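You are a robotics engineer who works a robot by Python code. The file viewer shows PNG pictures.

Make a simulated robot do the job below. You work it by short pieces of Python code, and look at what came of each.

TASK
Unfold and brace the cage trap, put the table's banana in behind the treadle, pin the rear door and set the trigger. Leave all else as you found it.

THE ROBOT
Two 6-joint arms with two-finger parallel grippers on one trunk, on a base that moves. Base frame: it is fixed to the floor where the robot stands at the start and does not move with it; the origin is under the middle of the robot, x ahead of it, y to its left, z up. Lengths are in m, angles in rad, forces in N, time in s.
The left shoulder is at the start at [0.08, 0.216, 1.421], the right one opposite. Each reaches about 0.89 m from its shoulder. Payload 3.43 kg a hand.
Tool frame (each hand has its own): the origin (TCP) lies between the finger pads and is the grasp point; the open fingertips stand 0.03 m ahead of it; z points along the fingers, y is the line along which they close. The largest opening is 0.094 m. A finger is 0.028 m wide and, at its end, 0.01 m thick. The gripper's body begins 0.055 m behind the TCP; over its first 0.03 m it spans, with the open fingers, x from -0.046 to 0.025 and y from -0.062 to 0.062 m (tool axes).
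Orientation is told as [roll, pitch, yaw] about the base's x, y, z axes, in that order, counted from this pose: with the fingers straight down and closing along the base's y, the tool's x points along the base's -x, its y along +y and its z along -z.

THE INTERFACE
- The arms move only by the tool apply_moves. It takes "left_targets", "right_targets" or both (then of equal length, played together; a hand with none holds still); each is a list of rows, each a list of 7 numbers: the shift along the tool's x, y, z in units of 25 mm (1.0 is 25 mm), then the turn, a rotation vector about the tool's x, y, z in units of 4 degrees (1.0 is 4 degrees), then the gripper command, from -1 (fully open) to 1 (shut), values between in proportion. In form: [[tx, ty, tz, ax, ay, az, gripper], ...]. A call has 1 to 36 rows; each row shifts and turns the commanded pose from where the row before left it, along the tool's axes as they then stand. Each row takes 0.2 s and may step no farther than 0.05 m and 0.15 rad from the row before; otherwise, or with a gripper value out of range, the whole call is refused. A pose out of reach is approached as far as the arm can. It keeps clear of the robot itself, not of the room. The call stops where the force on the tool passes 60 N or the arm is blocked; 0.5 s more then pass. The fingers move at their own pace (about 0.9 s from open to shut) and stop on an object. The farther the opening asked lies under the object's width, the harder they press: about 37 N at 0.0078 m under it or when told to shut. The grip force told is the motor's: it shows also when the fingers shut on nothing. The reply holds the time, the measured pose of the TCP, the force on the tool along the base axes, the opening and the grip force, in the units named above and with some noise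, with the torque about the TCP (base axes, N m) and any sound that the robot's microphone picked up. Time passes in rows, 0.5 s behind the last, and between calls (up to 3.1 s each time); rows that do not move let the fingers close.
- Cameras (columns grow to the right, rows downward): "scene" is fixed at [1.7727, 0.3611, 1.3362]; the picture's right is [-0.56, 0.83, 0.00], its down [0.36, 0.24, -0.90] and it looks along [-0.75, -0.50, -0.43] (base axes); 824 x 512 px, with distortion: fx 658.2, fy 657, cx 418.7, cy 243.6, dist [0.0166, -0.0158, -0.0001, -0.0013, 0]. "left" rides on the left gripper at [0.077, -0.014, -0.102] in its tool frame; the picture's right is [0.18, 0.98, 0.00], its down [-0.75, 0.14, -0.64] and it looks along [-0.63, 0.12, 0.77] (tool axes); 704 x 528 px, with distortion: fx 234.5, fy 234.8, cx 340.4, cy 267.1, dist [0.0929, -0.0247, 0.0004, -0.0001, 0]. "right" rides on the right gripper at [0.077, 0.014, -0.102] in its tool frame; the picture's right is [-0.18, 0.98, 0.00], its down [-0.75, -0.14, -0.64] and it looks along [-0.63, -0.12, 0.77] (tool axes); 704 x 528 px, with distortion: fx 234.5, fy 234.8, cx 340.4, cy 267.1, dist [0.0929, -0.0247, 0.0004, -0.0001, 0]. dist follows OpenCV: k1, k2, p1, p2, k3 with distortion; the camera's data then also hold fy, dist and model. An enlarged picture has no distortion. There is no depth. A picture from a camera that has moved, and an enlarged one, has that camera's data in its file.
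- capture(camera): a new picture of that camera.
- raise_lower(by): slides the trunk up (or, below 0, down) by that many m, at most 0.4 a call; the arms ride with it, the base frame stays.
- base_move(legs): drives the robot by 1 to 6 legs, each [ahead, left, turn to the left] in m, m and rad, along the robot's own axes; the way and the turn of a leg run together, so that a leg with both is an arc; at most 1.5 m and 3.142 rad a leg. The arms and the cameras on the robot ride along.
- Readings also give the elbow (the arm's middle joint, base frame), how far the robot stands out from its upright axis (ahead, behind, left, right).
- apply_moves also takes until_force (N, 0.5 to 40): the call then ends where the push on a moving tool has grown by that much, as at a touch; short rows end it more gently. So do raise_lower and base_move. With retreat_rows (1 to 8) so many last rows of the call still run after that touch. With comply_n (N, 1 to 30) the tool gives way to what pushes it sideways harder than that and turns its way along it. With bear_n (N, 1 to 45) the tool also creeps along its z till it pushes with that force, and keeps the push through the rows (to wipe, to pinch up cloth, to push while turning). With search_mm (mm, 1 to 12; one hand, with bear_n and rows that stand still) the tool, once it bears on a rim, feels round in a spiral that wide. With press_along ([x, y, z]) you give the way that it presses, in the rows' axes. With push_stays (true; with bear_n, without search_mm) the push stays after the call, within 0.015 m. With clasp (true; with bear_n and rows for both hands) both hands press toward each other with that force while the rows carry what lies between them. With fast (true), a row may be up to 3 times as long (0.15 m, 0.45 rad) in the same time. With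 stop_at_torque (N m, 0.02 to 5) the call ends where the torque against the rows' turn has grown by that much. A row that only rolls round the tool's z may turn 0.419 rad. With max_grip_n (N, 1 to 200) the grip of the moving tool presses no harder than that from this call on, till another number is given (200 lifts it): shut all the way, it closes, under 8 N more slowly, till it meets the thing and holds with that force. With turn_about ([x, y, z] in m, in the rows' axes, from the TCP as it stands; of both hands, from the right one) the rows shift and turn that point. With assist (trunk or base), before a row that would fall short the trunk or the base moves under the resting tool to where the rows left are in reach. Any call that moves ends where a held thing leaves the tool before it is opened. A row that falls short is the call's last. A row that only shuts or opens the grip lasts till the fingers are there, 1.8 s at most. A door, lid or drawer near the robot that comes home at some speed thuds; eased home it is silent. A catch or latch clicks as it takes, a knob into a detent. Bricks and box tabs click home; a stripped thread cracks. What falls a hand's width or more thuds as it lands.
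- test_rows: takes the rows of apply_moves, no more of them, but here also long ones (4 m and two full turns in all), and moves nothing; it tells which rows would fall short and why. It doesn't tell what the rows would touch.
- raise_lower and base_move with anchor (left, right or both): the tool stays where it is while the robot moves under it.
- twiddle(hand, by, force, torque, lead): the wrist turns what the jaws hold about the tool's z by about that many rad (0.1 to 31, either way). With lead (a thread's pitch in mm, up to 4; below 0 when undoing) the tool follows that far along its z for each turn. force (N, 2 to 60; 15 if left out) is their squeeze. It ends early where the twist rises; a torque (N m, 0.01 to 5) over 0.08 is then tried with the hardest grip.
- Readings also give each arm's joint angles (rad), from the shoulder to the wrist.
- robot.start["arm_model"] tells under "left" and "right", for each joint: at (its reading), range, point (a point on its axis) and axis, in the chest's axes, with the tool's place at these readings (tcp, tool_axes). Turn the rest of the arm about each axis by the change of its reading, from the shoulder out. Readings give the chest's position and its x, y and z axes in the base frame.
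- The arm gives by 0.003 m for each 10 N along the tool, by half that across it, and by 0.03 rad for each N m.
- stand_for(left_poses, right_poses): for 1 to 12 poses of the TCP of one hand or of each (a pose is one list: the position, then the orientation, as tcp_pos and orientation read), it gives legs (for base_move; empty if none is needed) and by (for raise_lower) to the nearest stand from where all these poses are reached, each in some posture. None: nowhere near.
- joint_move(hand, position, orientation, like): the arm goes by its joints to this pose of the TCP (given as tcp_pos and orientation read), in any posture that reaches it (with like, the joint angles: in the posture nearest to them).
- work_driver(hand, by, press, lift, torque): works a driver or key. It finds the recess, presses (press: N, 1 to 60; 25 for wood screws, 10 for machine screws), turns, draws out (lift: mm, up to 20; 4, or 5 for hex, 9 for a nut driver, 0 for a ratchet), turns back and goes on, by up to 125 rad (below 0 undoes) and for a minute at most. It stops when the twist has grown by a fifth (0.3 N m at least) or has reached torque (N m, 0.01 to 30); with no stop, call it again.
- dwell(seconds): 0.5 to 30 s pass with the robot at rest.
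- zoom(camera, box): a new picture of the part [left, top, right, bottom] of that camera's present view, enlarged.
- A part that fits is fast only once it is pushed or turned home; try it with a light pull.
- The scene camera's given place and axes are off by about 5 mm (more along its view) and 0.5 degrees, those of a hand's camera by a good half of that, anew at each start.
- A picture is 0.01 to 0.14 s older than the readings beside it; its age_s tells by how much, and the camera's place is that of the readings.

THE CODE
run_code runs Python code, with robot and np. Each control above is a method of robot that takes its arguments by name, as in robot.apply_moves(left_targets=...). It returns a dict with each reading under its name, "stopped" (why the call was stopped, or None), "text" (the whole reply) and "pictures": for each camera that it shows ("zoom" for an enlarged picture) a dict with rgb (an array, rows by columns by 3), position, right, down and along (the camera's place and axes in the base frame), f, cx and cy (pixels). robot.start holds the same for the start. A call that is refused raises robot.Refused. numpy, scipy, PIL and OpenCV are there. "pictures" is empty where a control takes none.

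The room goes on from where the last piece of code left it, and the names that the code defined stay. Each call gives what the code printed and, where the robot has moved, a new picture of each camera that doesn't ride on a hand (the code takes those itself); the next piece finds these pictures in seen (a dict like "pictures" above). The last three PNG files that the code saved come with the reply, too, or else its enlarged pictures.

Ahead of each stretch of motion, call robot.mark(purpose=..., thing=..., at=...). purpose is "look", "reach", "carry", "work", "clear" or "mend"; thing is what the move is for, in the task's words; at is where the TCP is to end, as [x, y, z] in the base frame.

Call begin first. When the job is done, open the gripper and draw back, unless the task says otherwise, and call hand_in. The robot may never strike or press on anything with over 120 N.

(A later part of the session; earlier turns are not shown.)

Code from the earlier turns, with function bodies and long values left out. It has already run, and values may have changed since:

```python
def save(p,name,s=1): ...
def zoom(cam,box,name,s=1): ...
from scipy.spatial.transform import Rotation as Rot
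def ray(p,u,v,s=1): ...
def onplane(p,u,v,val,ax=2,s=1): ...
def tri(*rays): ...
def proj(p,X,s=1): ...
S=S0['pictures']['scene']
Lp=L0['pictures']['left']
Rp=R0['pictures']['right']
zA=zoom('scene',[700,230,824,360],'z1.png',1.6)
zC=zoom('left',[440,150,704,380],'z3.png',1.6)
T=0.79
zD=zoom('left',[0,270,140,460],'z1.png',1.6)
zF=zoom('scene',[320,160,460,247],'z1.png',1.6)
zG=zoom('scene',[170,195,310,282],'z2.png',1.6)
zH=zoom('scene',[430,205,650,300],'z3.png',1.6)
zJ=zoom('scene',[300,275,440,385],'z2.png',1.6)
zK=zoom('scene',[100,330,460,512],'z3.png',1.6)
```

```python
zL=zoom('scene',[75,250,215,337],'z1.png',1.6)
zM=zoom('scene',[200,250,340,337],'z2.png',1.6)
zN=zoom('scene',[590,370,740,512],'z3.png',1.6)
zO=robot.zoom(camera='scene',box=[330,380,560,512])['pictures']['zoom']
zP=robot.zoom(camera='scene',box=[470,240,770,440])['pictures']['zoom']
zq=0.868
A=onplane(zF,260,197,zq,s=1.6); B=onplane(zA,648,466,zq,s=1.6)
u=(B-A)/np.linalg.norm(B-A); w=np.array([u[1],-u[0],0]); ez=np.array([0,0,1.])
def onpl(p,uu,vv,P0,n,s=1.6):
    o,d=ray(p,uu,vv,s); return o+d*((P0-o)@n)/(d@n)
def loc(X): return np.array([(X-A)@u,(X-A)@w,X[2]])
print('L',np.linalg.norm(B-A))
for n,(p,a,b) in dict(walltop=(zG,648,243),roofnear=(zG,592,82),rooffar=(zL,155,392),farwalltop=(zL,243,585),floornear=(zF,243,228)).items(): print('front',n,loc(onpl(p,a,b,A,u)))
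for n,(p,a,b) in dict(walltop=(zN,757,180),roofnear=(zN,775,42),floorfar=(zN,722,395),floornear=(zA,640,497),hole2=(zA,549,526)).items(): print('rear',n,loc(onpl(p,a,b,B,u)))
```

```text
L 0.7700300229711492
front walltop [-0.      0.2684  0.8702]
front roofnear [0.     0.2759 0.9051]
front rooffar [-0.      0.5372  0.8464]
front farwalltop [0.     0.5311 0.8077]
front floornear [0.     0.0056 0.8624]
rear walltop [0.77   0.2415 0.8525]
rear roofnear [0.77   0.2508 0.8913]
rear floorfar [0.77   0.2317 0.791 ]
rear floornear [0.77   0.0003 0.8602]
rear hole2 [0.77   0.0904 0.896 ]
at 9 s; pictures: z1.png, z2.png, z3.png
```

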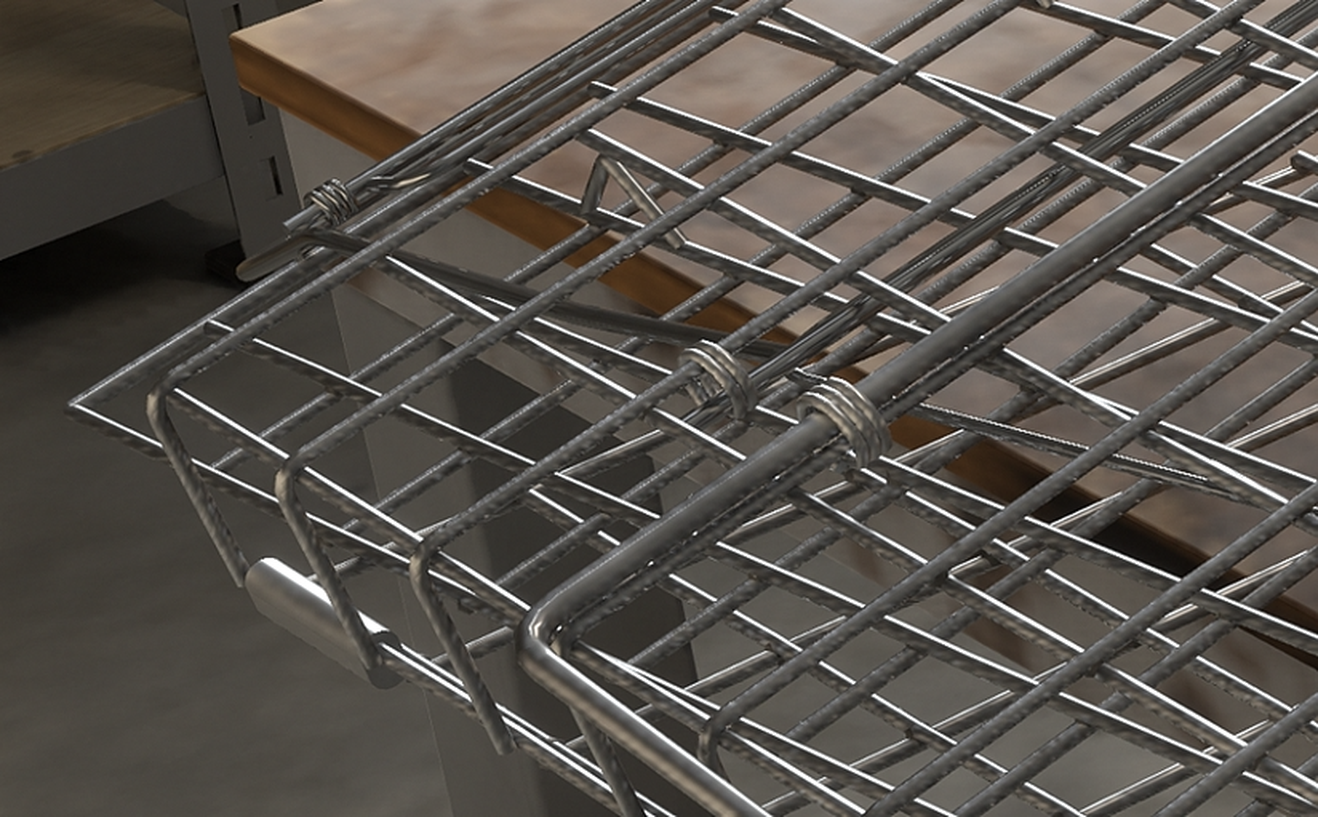

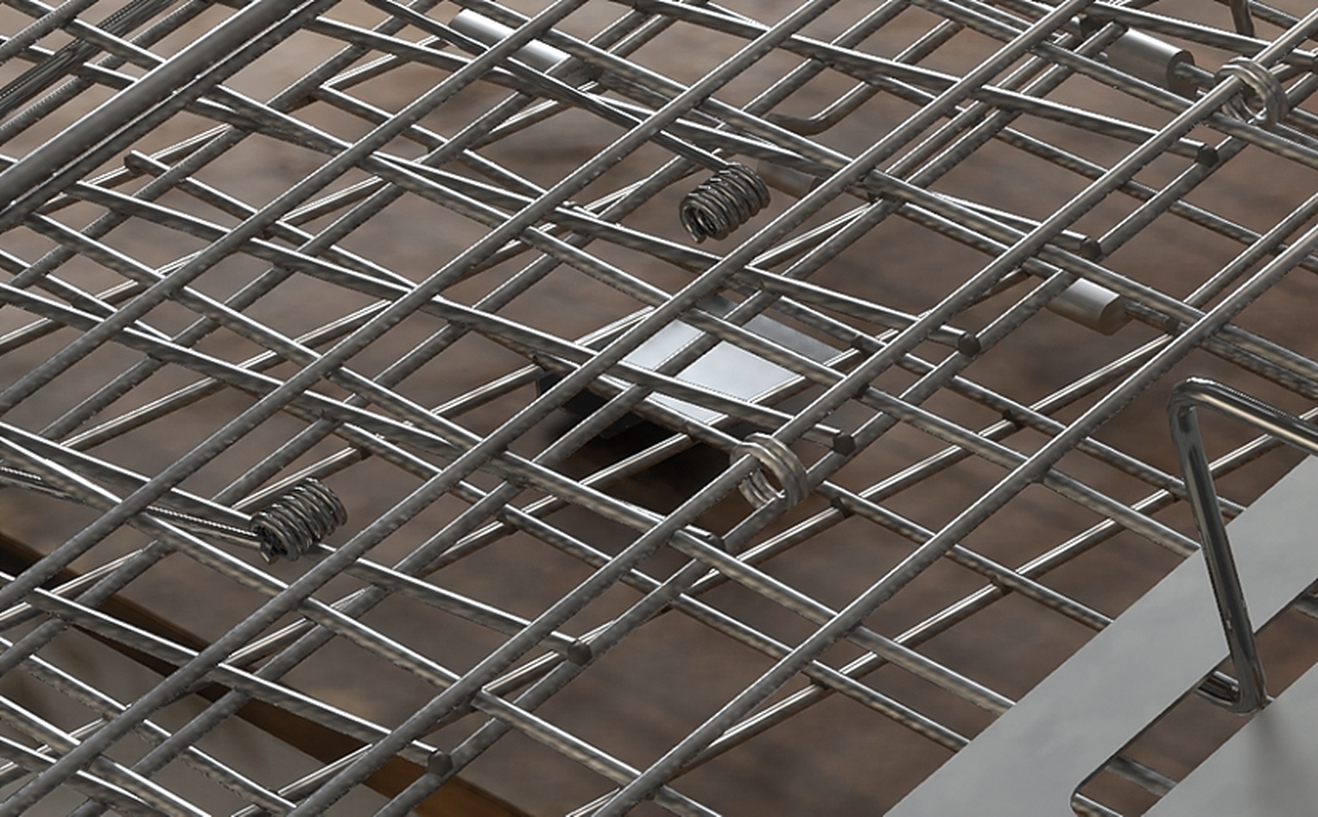

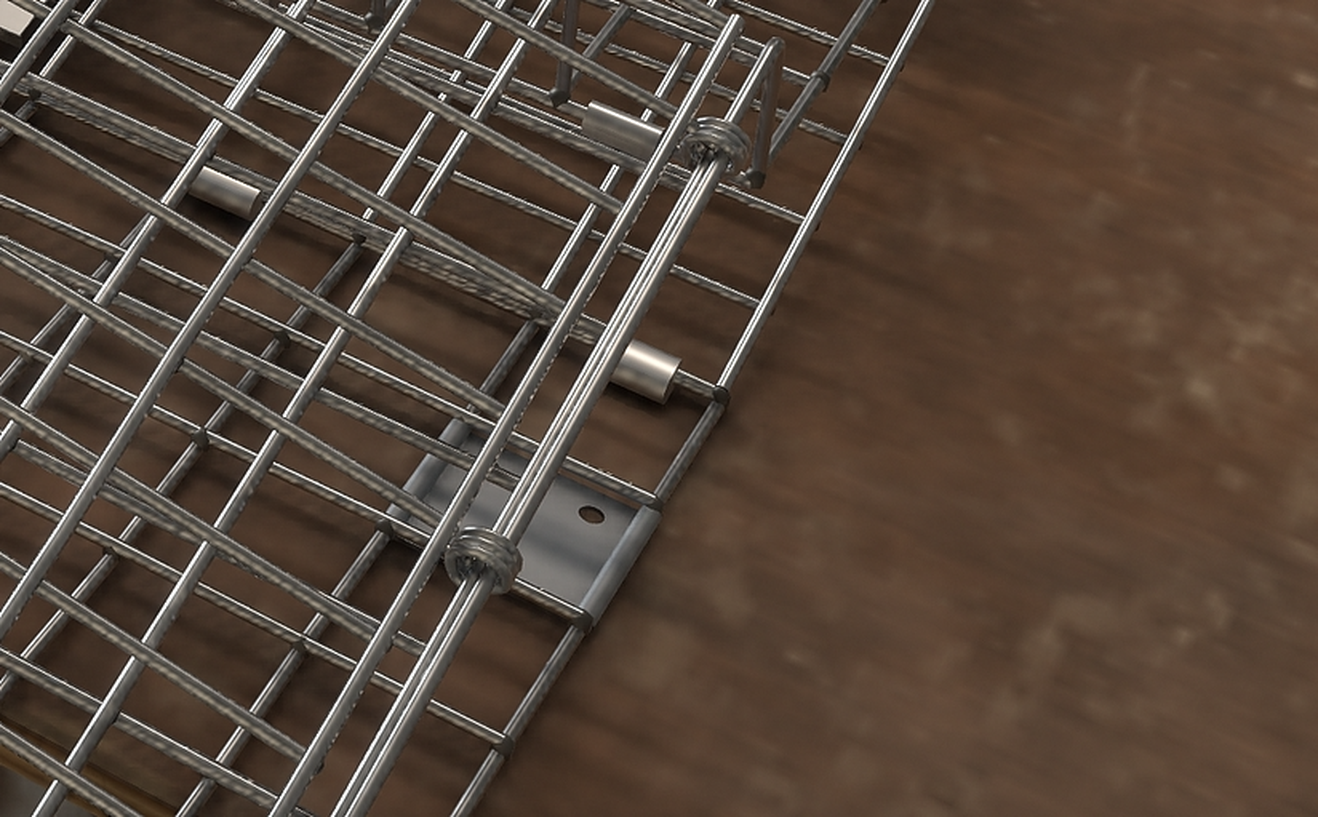

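```python
from scipy.optimize import least_squares
def cage_pts(p):
    x,y,z,yaw,pit,L,W,H,lip,af,aw=p
    R=Rot.from_euler('xz',[pit,yaw]).as_matrix(); O=np.array([x,y,z])
    w_=R[:,0];u_=R[:,1];z_=R[:,2]
    ef=np.cos(af)*w_+np.sin(af)*z_; nf=-np.sin(af)*w_+np.cos(af)*z_; ew=np.cos(aw)*w_+np.sin(aw)*z_
    P={}
    for e,a in (('f',0),('r',L)):
        o=O+a*u_
        P[e+'nb']=o;P[e+'nt']=o+H*ew;P[e+'nr']=o+H*ew+lip*nf
        P[e+'fb']=o+W*ef;P[e+'ft']=o+H*ew+W*ef;P[e+'fr']=o+H*ew+lip*nf+W*ef
    P['clipA']=O+4*L/17*u_+H/8*ew;P['clipB']=O+4*L/17*u_+2*H/8*ew
    P['rfb']=P['rfb']-0.006*nf
    return P,(O,u_,ef,nf,ew)
obs=[('fnb',zF,260,197),('rnb',zA,648,466),('fnt',zG,648,243),('fnr',zG,592,82),('ffr',zL,155,392),('fft',zL,243,585),('rnt',zN,757,180),('rnr',zN,775,42),('rfb',zN,722,395),
     ('fnr',zD,168,703),('fnt',zD,243,601),('fnb',zD,-1,-1)][:-1]
def res(p):
    P,_=cage_pts(p);r=[]
    for n,c,a,b in obs:
        o,d=ray(c,a,b,1.6); r+=list(np.cross(P[n]-o,d)*(0.3 if c is zD else 1))
    r.append((P['rfb'][2]-0.798)*0.5)
    return r
f=least_squares(res,[0.8,-0.47,0.87,-0.095,0,0.77,0.26,0.26,0.037,-0.25,0]);print(f.x,np.abs(f.fun).max())
PC,(O,uu,ef,nf,ew)=cage_pts(f.x);pf=f.x
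for k,v in PC.items():print(k,v)
W=pf[6]
def rl(X): d=X-PC['fnr'];return np.array([d@uu,d@ef,d@nf])
def sym(c1,a1,b1,c2,a2,b2):
    o1,d1=ray(c1,a1,b1,1.6);o2,d2=ray(c2,a2,b2,1.6)
    M=np.array([[d1@uu,-d2@uu],[d1@nf,-d2@nf],[d1@ef,d2@ef]]);r=np.array([0,0,W+2*(PC['fnr']-o1)@ef])
    t=np.linalg.lstsq(M,r,rcond=None)[0];return rl(o1+t[0]*d1),rl(o2+t[1]*d2)
print('brace corners',sym(zG,1030,205,zL,530,640))
print('lock rings',sym(zG,652,350,zL,715,380))
print('door free corners',sym(zG,275,245,zL,70,407))
print('lock tip rings',sym(zG,103,312,zL,330,203))
print('bumps',sym(zG,92,436,zL,605,160))
print('springs',sym(zM,722,200,zM,300,517))
print('rear loops',sym(zP,247,305,zO,540,305))
print('rear door free corners',sym(zH,115,414,zK,757,352))
mid=PC['fnr']+ef*W/2
for n,(c,a,b) in dict(h1=(zJ,335,125),h2=(zJ,830,340),h3=(zJ,385,370),h4=(zJ,892,612),touch=(zJ,760,305),doorhinge=(zM,770,490)).items(): X=onpl(c,a,b,mid,ef);print(n,rl(X),X)
print('brace end',rl(onpl(zK,684,534,PC['fnr']+ef*(W+0.007),ef)))
print('tab',rl(onpl(zG,925,371,PC['fnr']+ef*0.01,ef)),rl(onpl(zG,988,385,PC['fnr']+ef*0.01,ef)))
```

```text
[ 0.8026 -0.4644  0.8693 -0.0694 -0.0129  0.7644  0.2666  0.2741  0.0375 -0.2115  0.0166] 0.001319276968083799
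fnb [ 0.8026 -0.4644  0.8693]
fnt [ 1.0759 -0.4833  0.8738]
fnr [ 1.0838 -0.4834  0.9105]
ffb [ 1.0625 -0.4832  0.8133]
fft [ 1.3359 -0.5021  0.8179]
ffr [ 1.3438 -0.5022  0.8546]
rnb [0.8556 0.2981 0.8594]
rnt [1.1289 0.2792 0.864 ]
rnr [1.1368 0.2791 0.9006]
rfb [1.1142 0.2793 0.7976]
rft [1.3889 0.2604 0.808 ]
rfr [1.3968 0.2603 0.8447]
clipA [ 0.8492 -0.2873  0.8675]
clipB [ 0.8834 -0.2897  0.8681]
brace corners (array([ 0.1166, -0.0042,  0.0058]), array([0.1169, 0.2708, 0.0054]))
lock rings (array([ 0.0774,  0.0507, -0.0031]), array([ 0.0771,  0.2158, -0.0027]))
door free corners (array([-0.1015,  0.0168, -0.0582]), array([-0.1017,  0.2497, -0.0577]))
lock tip rings (array([-0.0819,  0.064 , -0.0384]), array([-0.0819,  0.2026, -0.0384]))
bumps (array([-0.0407,  0.0941, -0.0335]), array([-0.0404,  0.1724, -0.0341]))
springs (array([ 0.21  ,  0.091 , -0.0037]), array([ 0.2101,  0.1755, -0.0037]))
rear loops (array([0.5861, 0.043 , 0.044 ]), array([0.5858, 0.2236, 0.0441]))
rear door free corners (array([0.4645, 0.006 , 0.0634]), array([0.4651, 0.2606, 0.0629]))
h1 [0.3676 0.1333 0.0542] [ 1.2507 -0.1262  0.9308]
h2 [0.4748 0.1333 0.0555] [ 1.2584 -0.0193  0.9306]
h3 [ 0.3637  0.1333 -0.0031] [ 1.2384 -0.13    0.8748]
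h4 [ 0.477   0.1333 -0.0026] [ 1.2463 -0.017   0.8738]
touch [0.4608 0.1333 0.0564] [ 1.2576 -0.0333  0.9317]
doorhinge [ 0.2653  0.1333 -0.0069] [ 1.2307 -0.2281  0.8723]
brace end [ 0.4143  0.2736 -0.0376]
tab [ 0.0925  0.01   -0.0282] [ 0.1101  0.01   -0.0254]
at 9 s; pictures: none, as the robot has not moved
```

```python
AM=robot.start['arm_model']
R0T=np.diag([-1.,1,-1])
def rpy2R(o): return Rot.from_euler('xyz',o).as_matrix()@R0T
def R2rpy(R): return Rot.from_matrix(R@R0T.T).as_euler('xyz')
def unit(v): v=np.array(v,float);return v/np.linalg.norm(v)
def Rzy(z,y):
    z=unit(z);y=np.array(y,float);y=unit(y-z*(y@z));return np.stack([np.cross(y,z),y,z],1)
def Rzx(z,x):
    z=unit(z);x=np.array(x,float);x=unit(x-z*(x@z));return np.stack([x,np.cross(z,x),z],1)
def rot(ax,a): return Rot.from_rotvec(unit(ax)*a).as_matrix()
def fk(h,q):
    m=AM[h];R=np.eye(3);t=np.zeros(3);pts=[]
    for i in range(7):
        p=np.array(m['point'][i]);pts.append(R@p+t)
        if i==2: continue
        Ri=rot(m['axis'][i],q[i]-m['at'][i]);t=R@(p-Ri@p)+t;R=R@Ri
    return R@np.array(m['tcp'])+t,R@np.array(m['tool_axes']).T,pts
def ik(h,P,R,base,q0):
    x,y,th,zc=base;Rb=rot([0,0,1],th);Pc=Rb.T@(np.array(P)-[x,y,zc]);Rc=Rb.T@R
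    idx=[0,1,3,4,5,6];rg=np.array(AM[h]['range'])[idx]
    def full(v): q=np.zeros(7);q[idx]=v;return q
    def r(v):
        p,Rr,_=fk(h,full(v));return np.r_[p-Pc,0.2*Rot.from_matrix(Rr@Rc.T).as_rotvec()]
    s=least_squares(r,np.clip(np.array(q0)[idx],rg[:,0]+1e-3,rg[:,1]-1e-3),bounds=(rg[:,0],rg[:,1]),max_nfev=60)
    q=full(s.x);pts=[Rb@p+[x,y,zc] for p in fk(h,q)[2]]
    return q,float(np.linalg.norm(s.fun)),pts
for e in (0.035,0.1,0.2,0.3,0.5,0.8):
    _,_,pts=fk('left',[0,1,0,e,0,0,0]);print(e,np.linalg.norm(pts[5]-pts[1]))
print(fk('left',[0,0.3,0,1.0,0,0,0])[:2])
for pit in (15,22,30):
    z=np.array([np.cos(np.radians(pit)),0,-np.sin(np.radians(pit))]);R=Rzy(z,[0,0,1])
    for xx in (1.24,1.21,1.18,1.15):
        r=robot.stand_for(left_poses=[[xx,-0.085,0.937]+list(R2rpy(R))]);print(pit,xx,r['legs'],r['by'])
```

```text
0.035 0.6812385593057113
0.1 0.6829004830257769
0.2 0.6840545930818014
0.3 0.6835062179489544
0.5 0.6773118721861591
0.8 0.655426080412988
(array([ 0.7159,  0.2158, -0.5105]), array([[-0.2673,  0.0001,  0.9636],
       [-0.0001,  1.    , -0.0001],
       [-0.9636, -0.0001, -0.2673]]))
15 1.24 [[0.225, 0.0, 0.0], [0.0, 0.0, -1.571]] -0.4
15 1.21 [[0.225, 0.0, 0.0], [0.0, 0.0, -1.571]] -0.4
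15 1.18 [[0.225, 0.0, 0.0], [0.0, 0.0, -1.571]] -0.4
15 1.15 [[0.225, 0.0, 0.0], [0.0, 0.0, -1.571]] -0.3
22 1.24 None None
22 1.21 [[0.225, 0.0, 0.0], [0.0, 0.0, -1.571]] -0.4
22 1.18 [[0.225, 0.0, 0.0], [0.0, 0.0, -1.571]] -0.4
22 1.15 [[0.225, 0.0, 0.0], [0.0, 0.0, -1.571]] -0.3
30 1.24 None None
30 1.21 [[0.225, 0.0, 0.0], [0.0, 0.0, -1.571]] -0.3
30 1.18 [[0.225, 0.0, 0.0], [0.0, 0.0, -1.571]] -0.3
30 1.15 [[0.225, 0.0, 0.0], [0.0, 0.0, -1.571]] -0.3
at 9 s; pictures: scene
```

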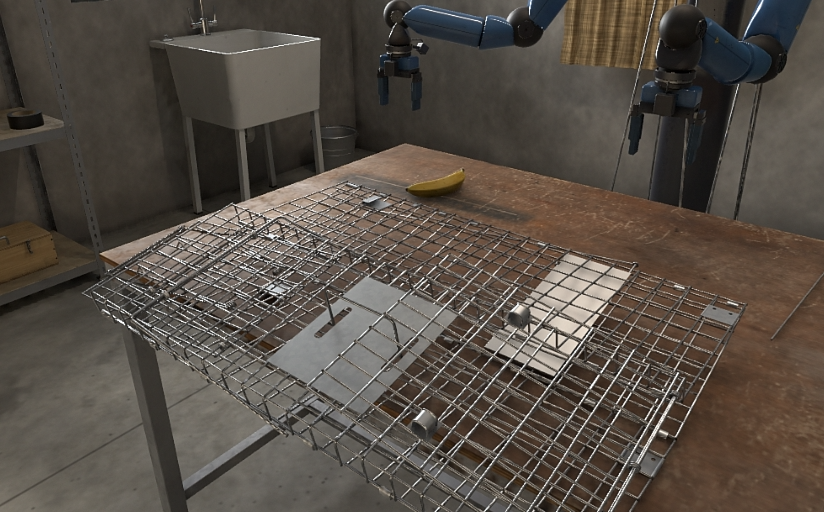

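```python
from scipy.spatial.transform import Slerp
ST=dict(robot.start); GR={'left':-1.,'right':-1.}
def upd(r,quiet=False):
    for k,v in r.items():
        if k!='pictures': ST[k]=v
    if not quiet:
        print('stopped:',r['stopped'],'| base',ST['robot x, y, heading'],'chest z',ST['chest position'][2])
        for h in ('left','right'): print(' ',h,ST[h+'_tcp_pos'],ST[h+'_orientation'],'F',ST[h+'_wrist_force'],'T',ST[h+'_ft_torque'],'open',ST[h+'_opening'],ST[h+'_gripper_force'],'q',ST[h+'_joint angles'],'elb',ST[h+'_elbow'])
        for l in r['text'].split('\n'):
            if l.split(':')[0] not in robot.start: print('  >>',l)
    return r
def pose(h): return np.array(ST[h+'_tcp_pos'],float),rpy2R(ST[h+'_orientation'])
def basep(): c=ST['chest position'];ax=ST['chest axes'][0];return [c[0],c[1],np.arctan2(ax[1],ax[0]),c[2]]
def gop(o): return float(np.clip(1-2*o/0.094,-1,1))
def interp(start,wps,g0,step=0.04,astep=0.13):
    out=[];P,R=start;g=g0
    for wp in wps:
        P1=np.array(wp[0],float);R1=R if wp[1] is None else wp[1];g1=g if len(wp)<3 or wp[2] is None else wp[2]
        st=wp[3] if len(wp)>3 else step
        rv=Rot.from_matrix(R.T@R1).as_rotvec()
        n=max(1,int(np.ceil(max(np.linalg.norm(P1-P)/st,np.linalg.norm(rv)/astep)-1e-6)))
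        for i in range(1,n+1): out.append((P+(P1-P)*i/n,R@Rot.from_rotvec(rv*i/n).as_matrix(),g1))
        P,R,g=P1,R1,g1
    return out
def resample(start,path,n):
    if len(path)==n: return path
    Ps=np.array([start[0]]+[p[0] for p in path]);sl=Slerp(np.arange(len(Ps)),Rot.from_matrix([start[1]]+[p[1] for p in path]));out=[]
    for t in np.linspace(0,len(path),n+1)[1:]:
        out.append((np.array([np.interp(t,np.arange(len(Ps)),Ps[:,k]) for k in range(3)]),sl(min(t,len(path))).as_matrix(),path[min(len(path)-1,int(np.ceil(t-1e-6))-1)][2]))
    return out
def torows(start,path):
    P,R=start;rows=[]
    for P1,R1,g in path:
        rows.append([float(v) for v in np.r_[R.T@(P1-P)/0.025,Rot.from_matrix(R.T@R1).as_rotvec()/np.radians(4),g]]);P,R=P1,R1
    return rows
def plan(left=None,right=None,step=0.04,astep=0.13):
    ps={h:interp(pose(h),w_,GR[h],step,astep) for h,w_ in (('left',left),('right',right)) if w_}
    n=max(len(p) for p in ps.values())
    return {h:resample(pose(h),p,n) for h,p in ps.items()}
def check(h,path,base=None,q=None,every=3):
    base=base or basep();q=ST[h+'_joint angles'] if q is None else q
    for i,(P,R,g) in enumerate(path):
        q,e,pts=ik(h,P,R,base,q)
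        if i%every==0 or e>0.002 or i==len(path)-1: print(h,i,P.round(3),'q',q.round(2),'err %.3f'%e,'elb',pts[3].round(2),'wr',pts[5].round(2))
    return q
def test(**k):
    ps=plan(**k);print(len(list(ps.values())[0]),robot.test_rows(**{h+'_targets':torows(pose(h),p)[:36] for h,p in ps.items()})['text'])
def go(left=None,right=None,step=0.04,astep=0.13,quiet=False,**kw):
    ps=plan(left,right,step,astep);rows={h:torows(pose(h),p) for h,p in ps.items()};n=len(list(rows.values())[0])
    for i in range(0,n,36):
        r=robot.apply_moves(**{h+'_targets':v[i:i+36] for h,v in rows.items()},**kw)
        for h in rows: GR[h]=rows[h][min(n,i+36)-1][6]
        upd(r,quiet or (i+36<n and not r['stopped']))
        if r['stopped']: break
    return r
def cap(c,name=None,s=2):
    p=robot.capture(camera=c)['pictures'][c]
    if name: save(p,name,s)
    return p
rad=np.radians
yawc=-0.08;w=np.array([np.cos(yawc),np.sin(yawc),0]);u=np.array([-w[1],w[0],0])
def dirv(pit,yaw=0): return (np.cos(rad(yaw))*w+np.sin(rad(yaw))*u)*np.cos(rad(pit))-ez*np.sin(rad(pit))
B1=[0.18,-0.15,rad(-48),1.42];Rb=rot(ez,B1[2])
sl=(Rb@pose('left')[0]+[B1[0],B1[1],0],Rb@pose('left')[1]);sr=(Rb@pose('right')[0]+[B1[0],B1[1],0],Rb@pose('right')[1])
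RH=Rzx(dirv(24),-u);RR=Rzy(dirv(35),u)
ql=check('left',interp(sl,[([1.10,-0.08,1.29],RH)],-1),B1)
qr=check('right',interp(sr,[([0.3,-0.78,1.1],Rzy(dirv(60,-35),u)),([0.62,-0.45,1.26],RR)],-1),B1)
B2=B1[:3]+[1.17]
check('left',[(np.array([1.24,-0.09,0.937]),RH,0),(np.array([0.94,-0.07,1.17]),Rzx(dirv(12),-u),0)],B2,ql,1)
check('right',[(np.array([0.62,-0.45,1.01]),RR,0),(np.array([0.79,-0.28,0.90]),RR,0)],B2,qr,1)
```

```text
left 0 [ 0.615 -0.469  0.995] q [-0.23  0.31  0.    1.74  0.01 -1.97  0.34] err 0.000 elb [ 0.46 -0.19  1.09] wr [ 0.61 -0.45  1.2 ]
left 3 [ 0.696 -0.404  1.044] q [ 0.02  0.24  0.    1.99  0.07 -1.93  0.44] err 0.000 elb [ 0.48 -0.15  1.08] wr [ 0.67 -0.35  1.24]
left 6 [ 0.777 -0.339  1.093] q [ 0.28  0.24  0.    2.11  0.16 -1.85  0.56] err 0.000 elb [ 0.5  -0.13  1.08] wr [ 0.71 -0.26  1.27]
left 9 [ 0.857 -0.274  1.142] q [ 0.51  0.3   0.    2.11  0.23 -1.73  0.72] err 0.000 elb [ 0.53 -0.11  1.08] wr [ 0.75 -0.19  1.3 ]
left 12 [ 0.938 -0.21   1.192] q [ 0.67  0.41  0.    2.03  0.26 -1.58  0.93] err 0.000 elb [ 0.57 -0.09  1.1 ] wr [ 0.8  -0.13  1.32]
left 15 [ 1.019 -0.145  1.241] q [ 0.78  0.55  0.    1.88  0.21 -1.4   1.19] err 0.000 elb [ 0.61 -0.08  1.13] wr [ 0.85 -0.09  1.34]
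left 18 [ 1.1  -0.08  1.29] q [ 0.84  0.73  0.    1.63  0.08 -1.21  1.51] err 0.000 elb [ 0.66 -0.06  1.17] wr [ 0.91 -0.07  1.37]
right 0 [-0.053 -0.835  0.95 ] q [ 1.    0.4   0.    1.45  0.04 -1.82 -1.06] err 0.000 elb [ 0.03 -0.52  1.1 ] wr [-0.06 -0.83  1.15]
right 3 [ 0.053 -0.819  0.995] q [ 0.84  0.28  0.    1.76  0.14 -1.9  -1.03] err 0.000 elb [ 0.06 -0.49  1.08] wr [ 0.03 -0.79  1.2 ]
right 6 [ 0.159 -0.802  1.04 ] q [ 0.64  0.24  0.    1.96  0.21 -1.92 -0.97] err 0.000 elb [ 0.09 -0.47  1.08] wr [ 0.11 -0.75  1.23]
right 9 [ 0.265 -0.786  1.085] q [ 0.42  0.26  0.    2.05  0.25 -1.88 -0.92] err 0.000 elb [ 0.11 -0.48  1.08] wr [ 0.19 -0.72  1.27]
right 12 [ 0.349 -0.729  1.125] q [ 0.22  0.26  0.    2.17  0.28 -1.9  -0.75] err 0.000 elb [ 0.14 -0.47  1.08] wr [ 0.25 -0.67  1.3 ]
right 15 [ 0.423 -0.653  1.162] q [-0.01  0.27  0.    2.27  0.29 -1.91 -0.52] err 0.000 elb [ 0.16 -0.45  1.08] wr [ 0.31 -0.61  1.32]
right 18 [ 0.497 -0.577  1.198] q [-0.25  0.33  0.    2.29  0.25 -1.87 -0.31] err 0.000 elb [ 0.2  -0.44  1.09] wr [ 0.36 -0.54  1.35]
right 21 [ 0.571 -0.501  1.235] q [-0.48  0.42  0.    2.23  0.17 -1.77 -0.15] err 0.000 elb [ 0.24 -0.42  1.1 ] wr [ 0.41 -0.48  1.37]
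right 23 [ 0.62 -0.45  1.26] q [-0.62  0.49  0.    2.15  0.11 -1.68 -0.07] err 0.000 elb [ 0.27 -0.4   1.12] wr [ 0.45 -0.44  1.38]
left 0 [ 1.24  -0.09   0.937] q [ 0.82  1.11  0.    0.52  0.13 -0.47  1.43] err 0.000 elb [ 0.73 -0.07  1.04] wr [ 1.05 -0.08  1.02]
left 1 [ 0.94 -0.07  1.17] q [ 0.87  0.66  0.    2.3   0.11 -1.6   1.55] err 0.000 elb [ 0.65 -0.06  0.91] wr [ 0.74 -0.05  1.21]
right 0 [ 0.62 -0.45  1.01] q [-0.62  0.49  0.    2.15  0.11 -1.68 -0.07] err 0.000 elb [ 0.27 -0.4   0.87] wr [ 0.45 -0.44  1.13]
right 1 [ 0.79 -0.28  0.9 ] q [-0.99  0.67  0.    1.36 -0.22 -1.09  0.24] err 0.000 elb [ 0.33 -0.31  0.91] wr [ 0.62 -0.27  1.02]
at 9 s; pictures: none, as the robot has not moved
```

```python
print(onplane(Rp,677,292,0.793,s=2),onplane(Rp,1400,200,0.793,s=2),onplane(Lp,1112,2,0.793,s=2),onplane(Lp,1404,142,0.793,s=2))
robot.mark(purpose='reach',thing='cage trap handle',at=[1.24,-0.09,0.937])
r=upd(robot.base_move(legs=[[0.178,-0.147,0],[0,0,float(rad(-48))]]))
```

```text
[ 0.311  -0.6614  0.793 ] [ 0.3365 -0.3692  0.793 ] [0.3869 0.2202 0.793 ] [0.3984 0.3813 0.793 ]
stopped: None | base [0.1799, -0.1467, -0.841] chest z 1.4222
  left [0.5861, -0.4924, 0.9774] [0.002, -0.001, -0.846] F [0.5, 0.6, -0.2] T [0.01, -0.02, 0.0] open 0.094 0.1 q [-0.305, 0.356, 0.0, 1.611, -0.002, -1.967, 0.305] elb [0.4573, -0.2118, 1.0949]
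  right [-0.0932, -0.8378, 0.9353] [0.001, -0.002, -0.844] F [-0.6, -0.1, 0.6] T [-0.01, 0.0, -0.03] open 0.0942 0.1 q [1.054, 0.464, 0.0, 1.306, 0.002, -1.77, -1.054] elb [0.0082, -0.5361, 1.1136]
at 13 s; pictures: scene
```

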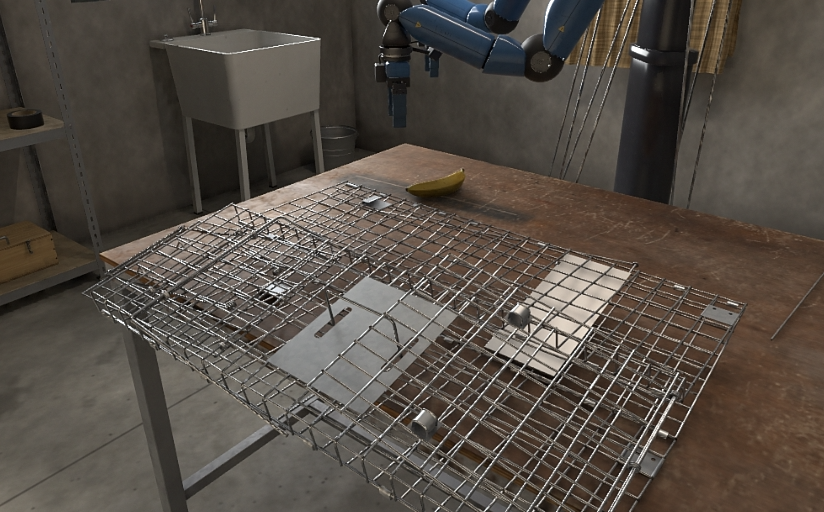

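```python
Lb=cap('left','lb.png',2)
k=dict(left=[([1.10,-0.08,1.29],RH,gop(0.05))],right=[([0.3,-0.78,1.1],Rzy(dirv(60,-35),u),-1),([0.62,-0.45,1.26],RR,-1)],step=0.048)
test(**k)
r=go(**k)
L1=cap('left','l.png');R1=cap('right','r.png')
```

```text
20 every row is in reach
stopped: None | base [0.1799, -0.1467, -0.839] chest z 1.4208
  left [1.1005, -0.0784, 1.2912] [-1.154, 0.0, 1.496] F [0.1, -0.1, -0.3] T [-0.01, -0.02, -0.05] open 0.0499 0.0 q [0.845, 0.728, 0.0, 1.63, 0.075, -1.208, 1.515] elb [0.6653, -0.0623, 1.1747]
  right [0.6199, -0.4506, 1.2597] [0.007, -0.957, -0.085] F [-0.3, -0.5, 0.1] T [0.0, 0.0, 0.01] open 0.0942 0.0 q [-0.62, 0.49, 0.0, 2.143, 0.119, -1.681, -0.068] elb [0.27, -0.3937, 1.1171]
  >> left joints allow a turn about the tool's z of: [4.363, -1.396]
  >> right joints allow a turn about the tool's z of: [2.967, -2.793]
at 18 s; pictures: scene, lb.png, l.png, r.png
```

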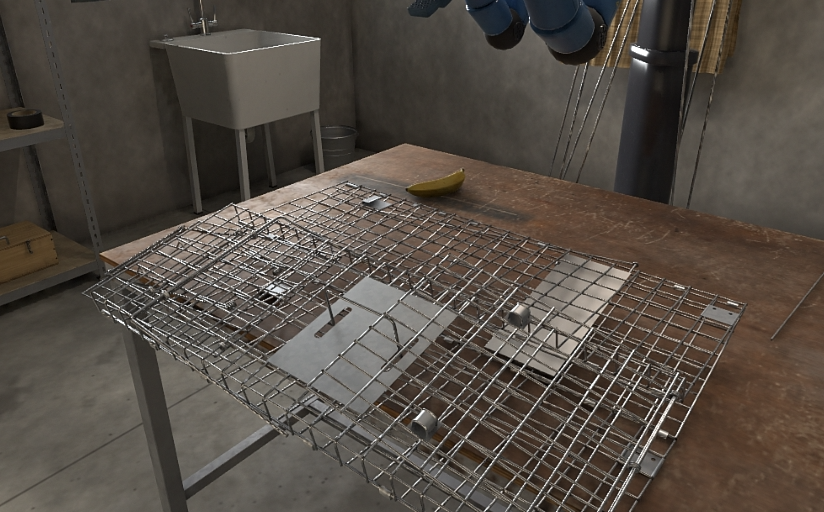

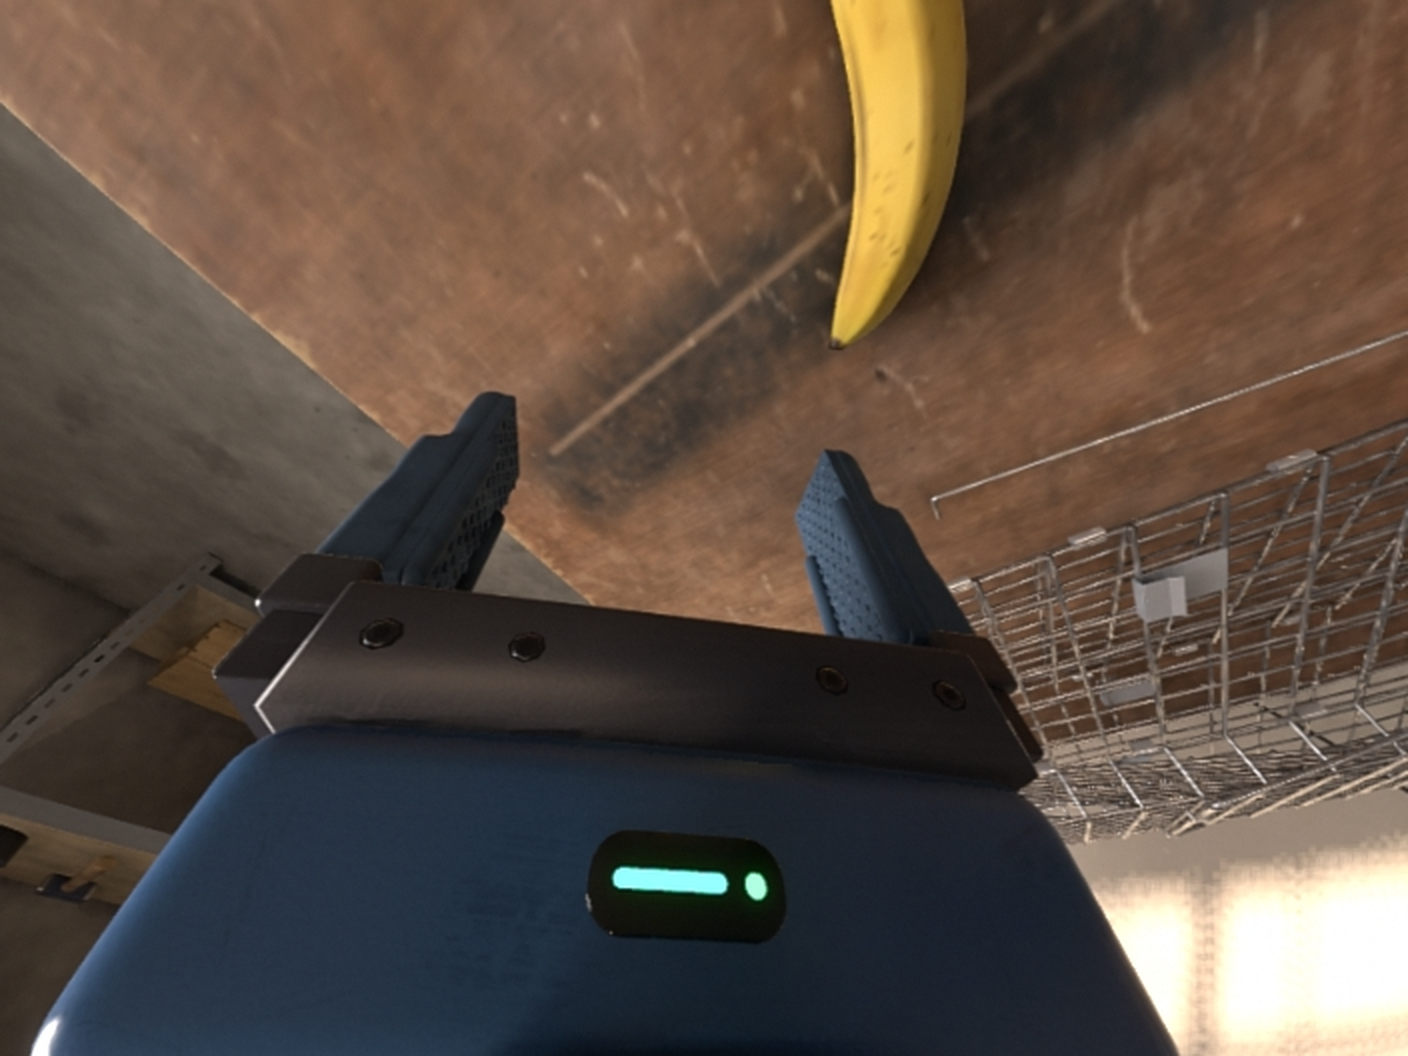

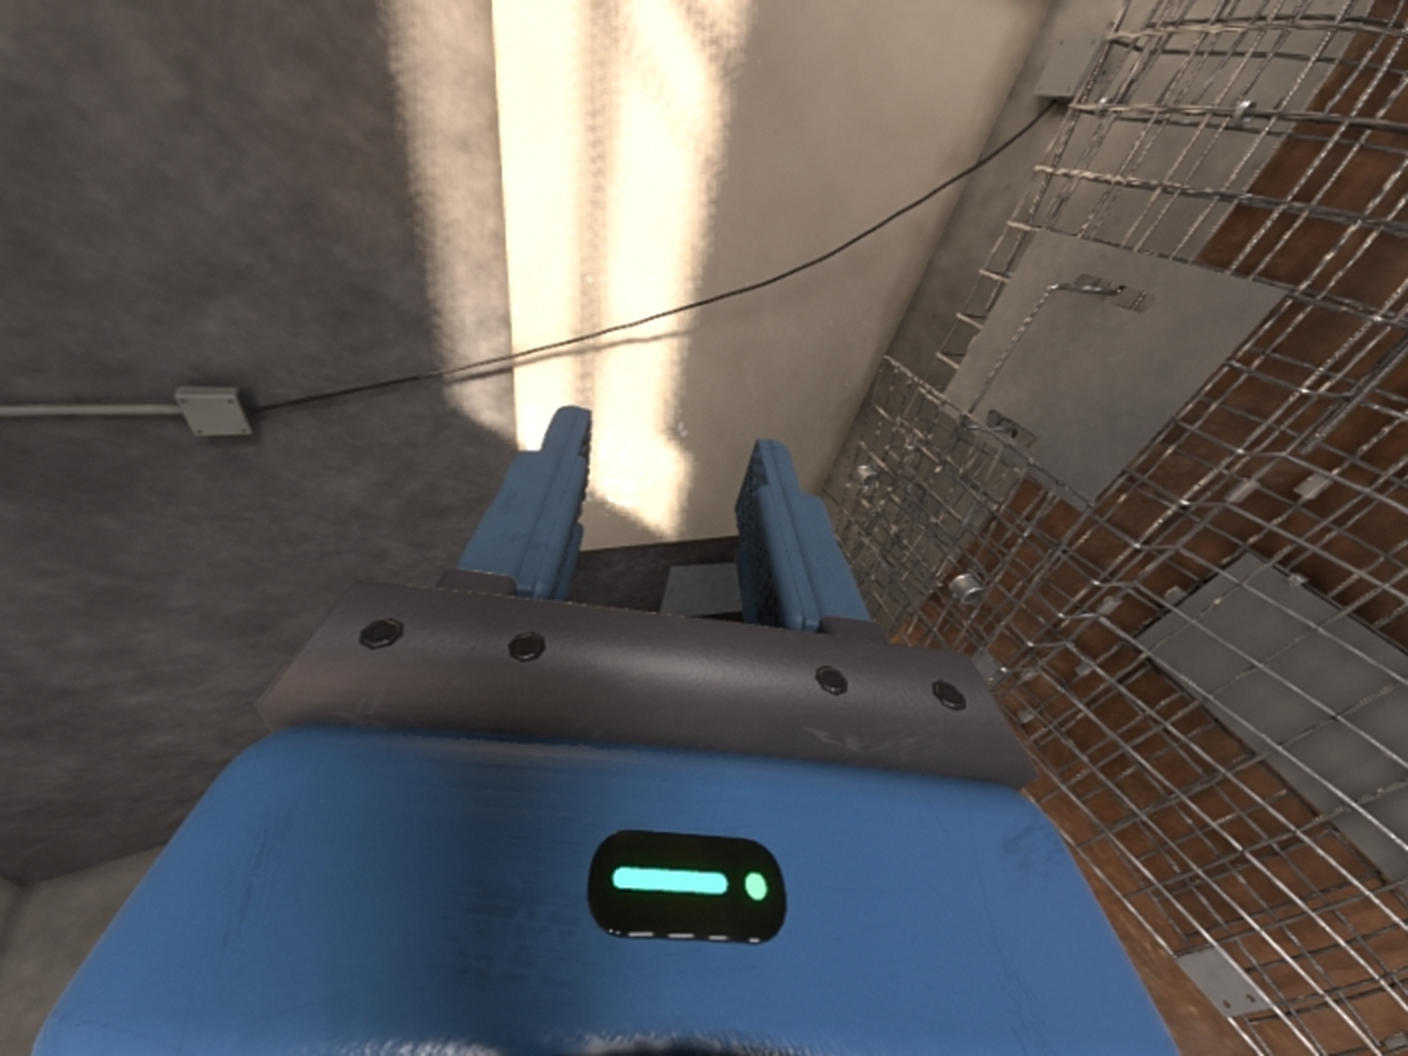

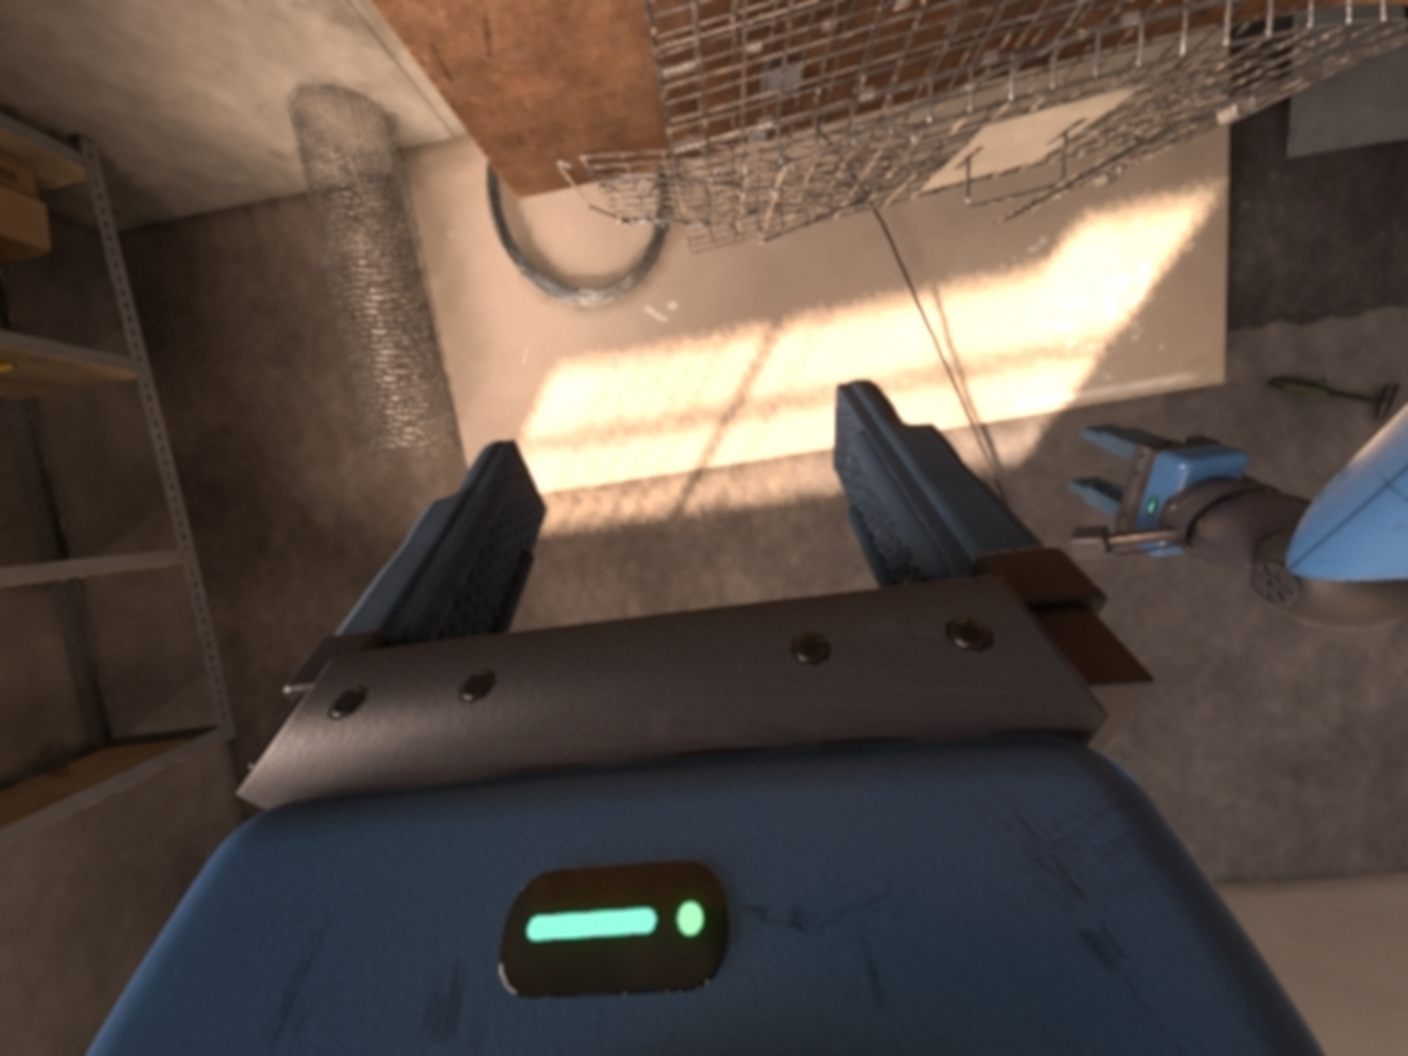

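```python
print('h1',tri(ray(L1,1050,288,2),ray(zJ,335,125,1.6)),tri(ray(L1,1050,288,2),ray(R1,969,203,2)))
zR1=zoom('right',[270,50,400,147],'z1.png',1.6)
r=upd(robot.raise_lower(by=-0.24))
L2=cap('left','l.png');R2=cap('right','r.png')
```

```text
h1 (array([ 1.2531, -0.1246,  0.9326]), [0.0005, 0.0005]) (array([ 1.2576, -0.1246,  0.9256]), [0.0, 0.0])
stopped: None | base [0.1799, -0.1467, -0.839] chest z 1.1801
  left [1.0995, -0.076, 1.0523] [-1.154, -0.001, 1.496] F [0.5, -0.4, 0.8] T [0.01, -0.03, 0.02] open 0.0499 0.0 q [0.845, 0.728, 0.0, 1.63, 0.077, -1.208, 1.513] elb [0.6629, -0.0627, 0.9371]
  right [0.619, -0.4509, 1.0203] [0.003, -0.959, -0.084] F [0.1, -0.7, 0.3] T [0.03, -0.03, 0.0] open 0.0942 0.1 q [-0.618, 0.489, 0.0, 2.145, 0.12, -1.681, -0.068] elb [0.2704, -0.3932, 0.8753]
at 22 s; pictures: scene, z1.png, l.png, r.png
```

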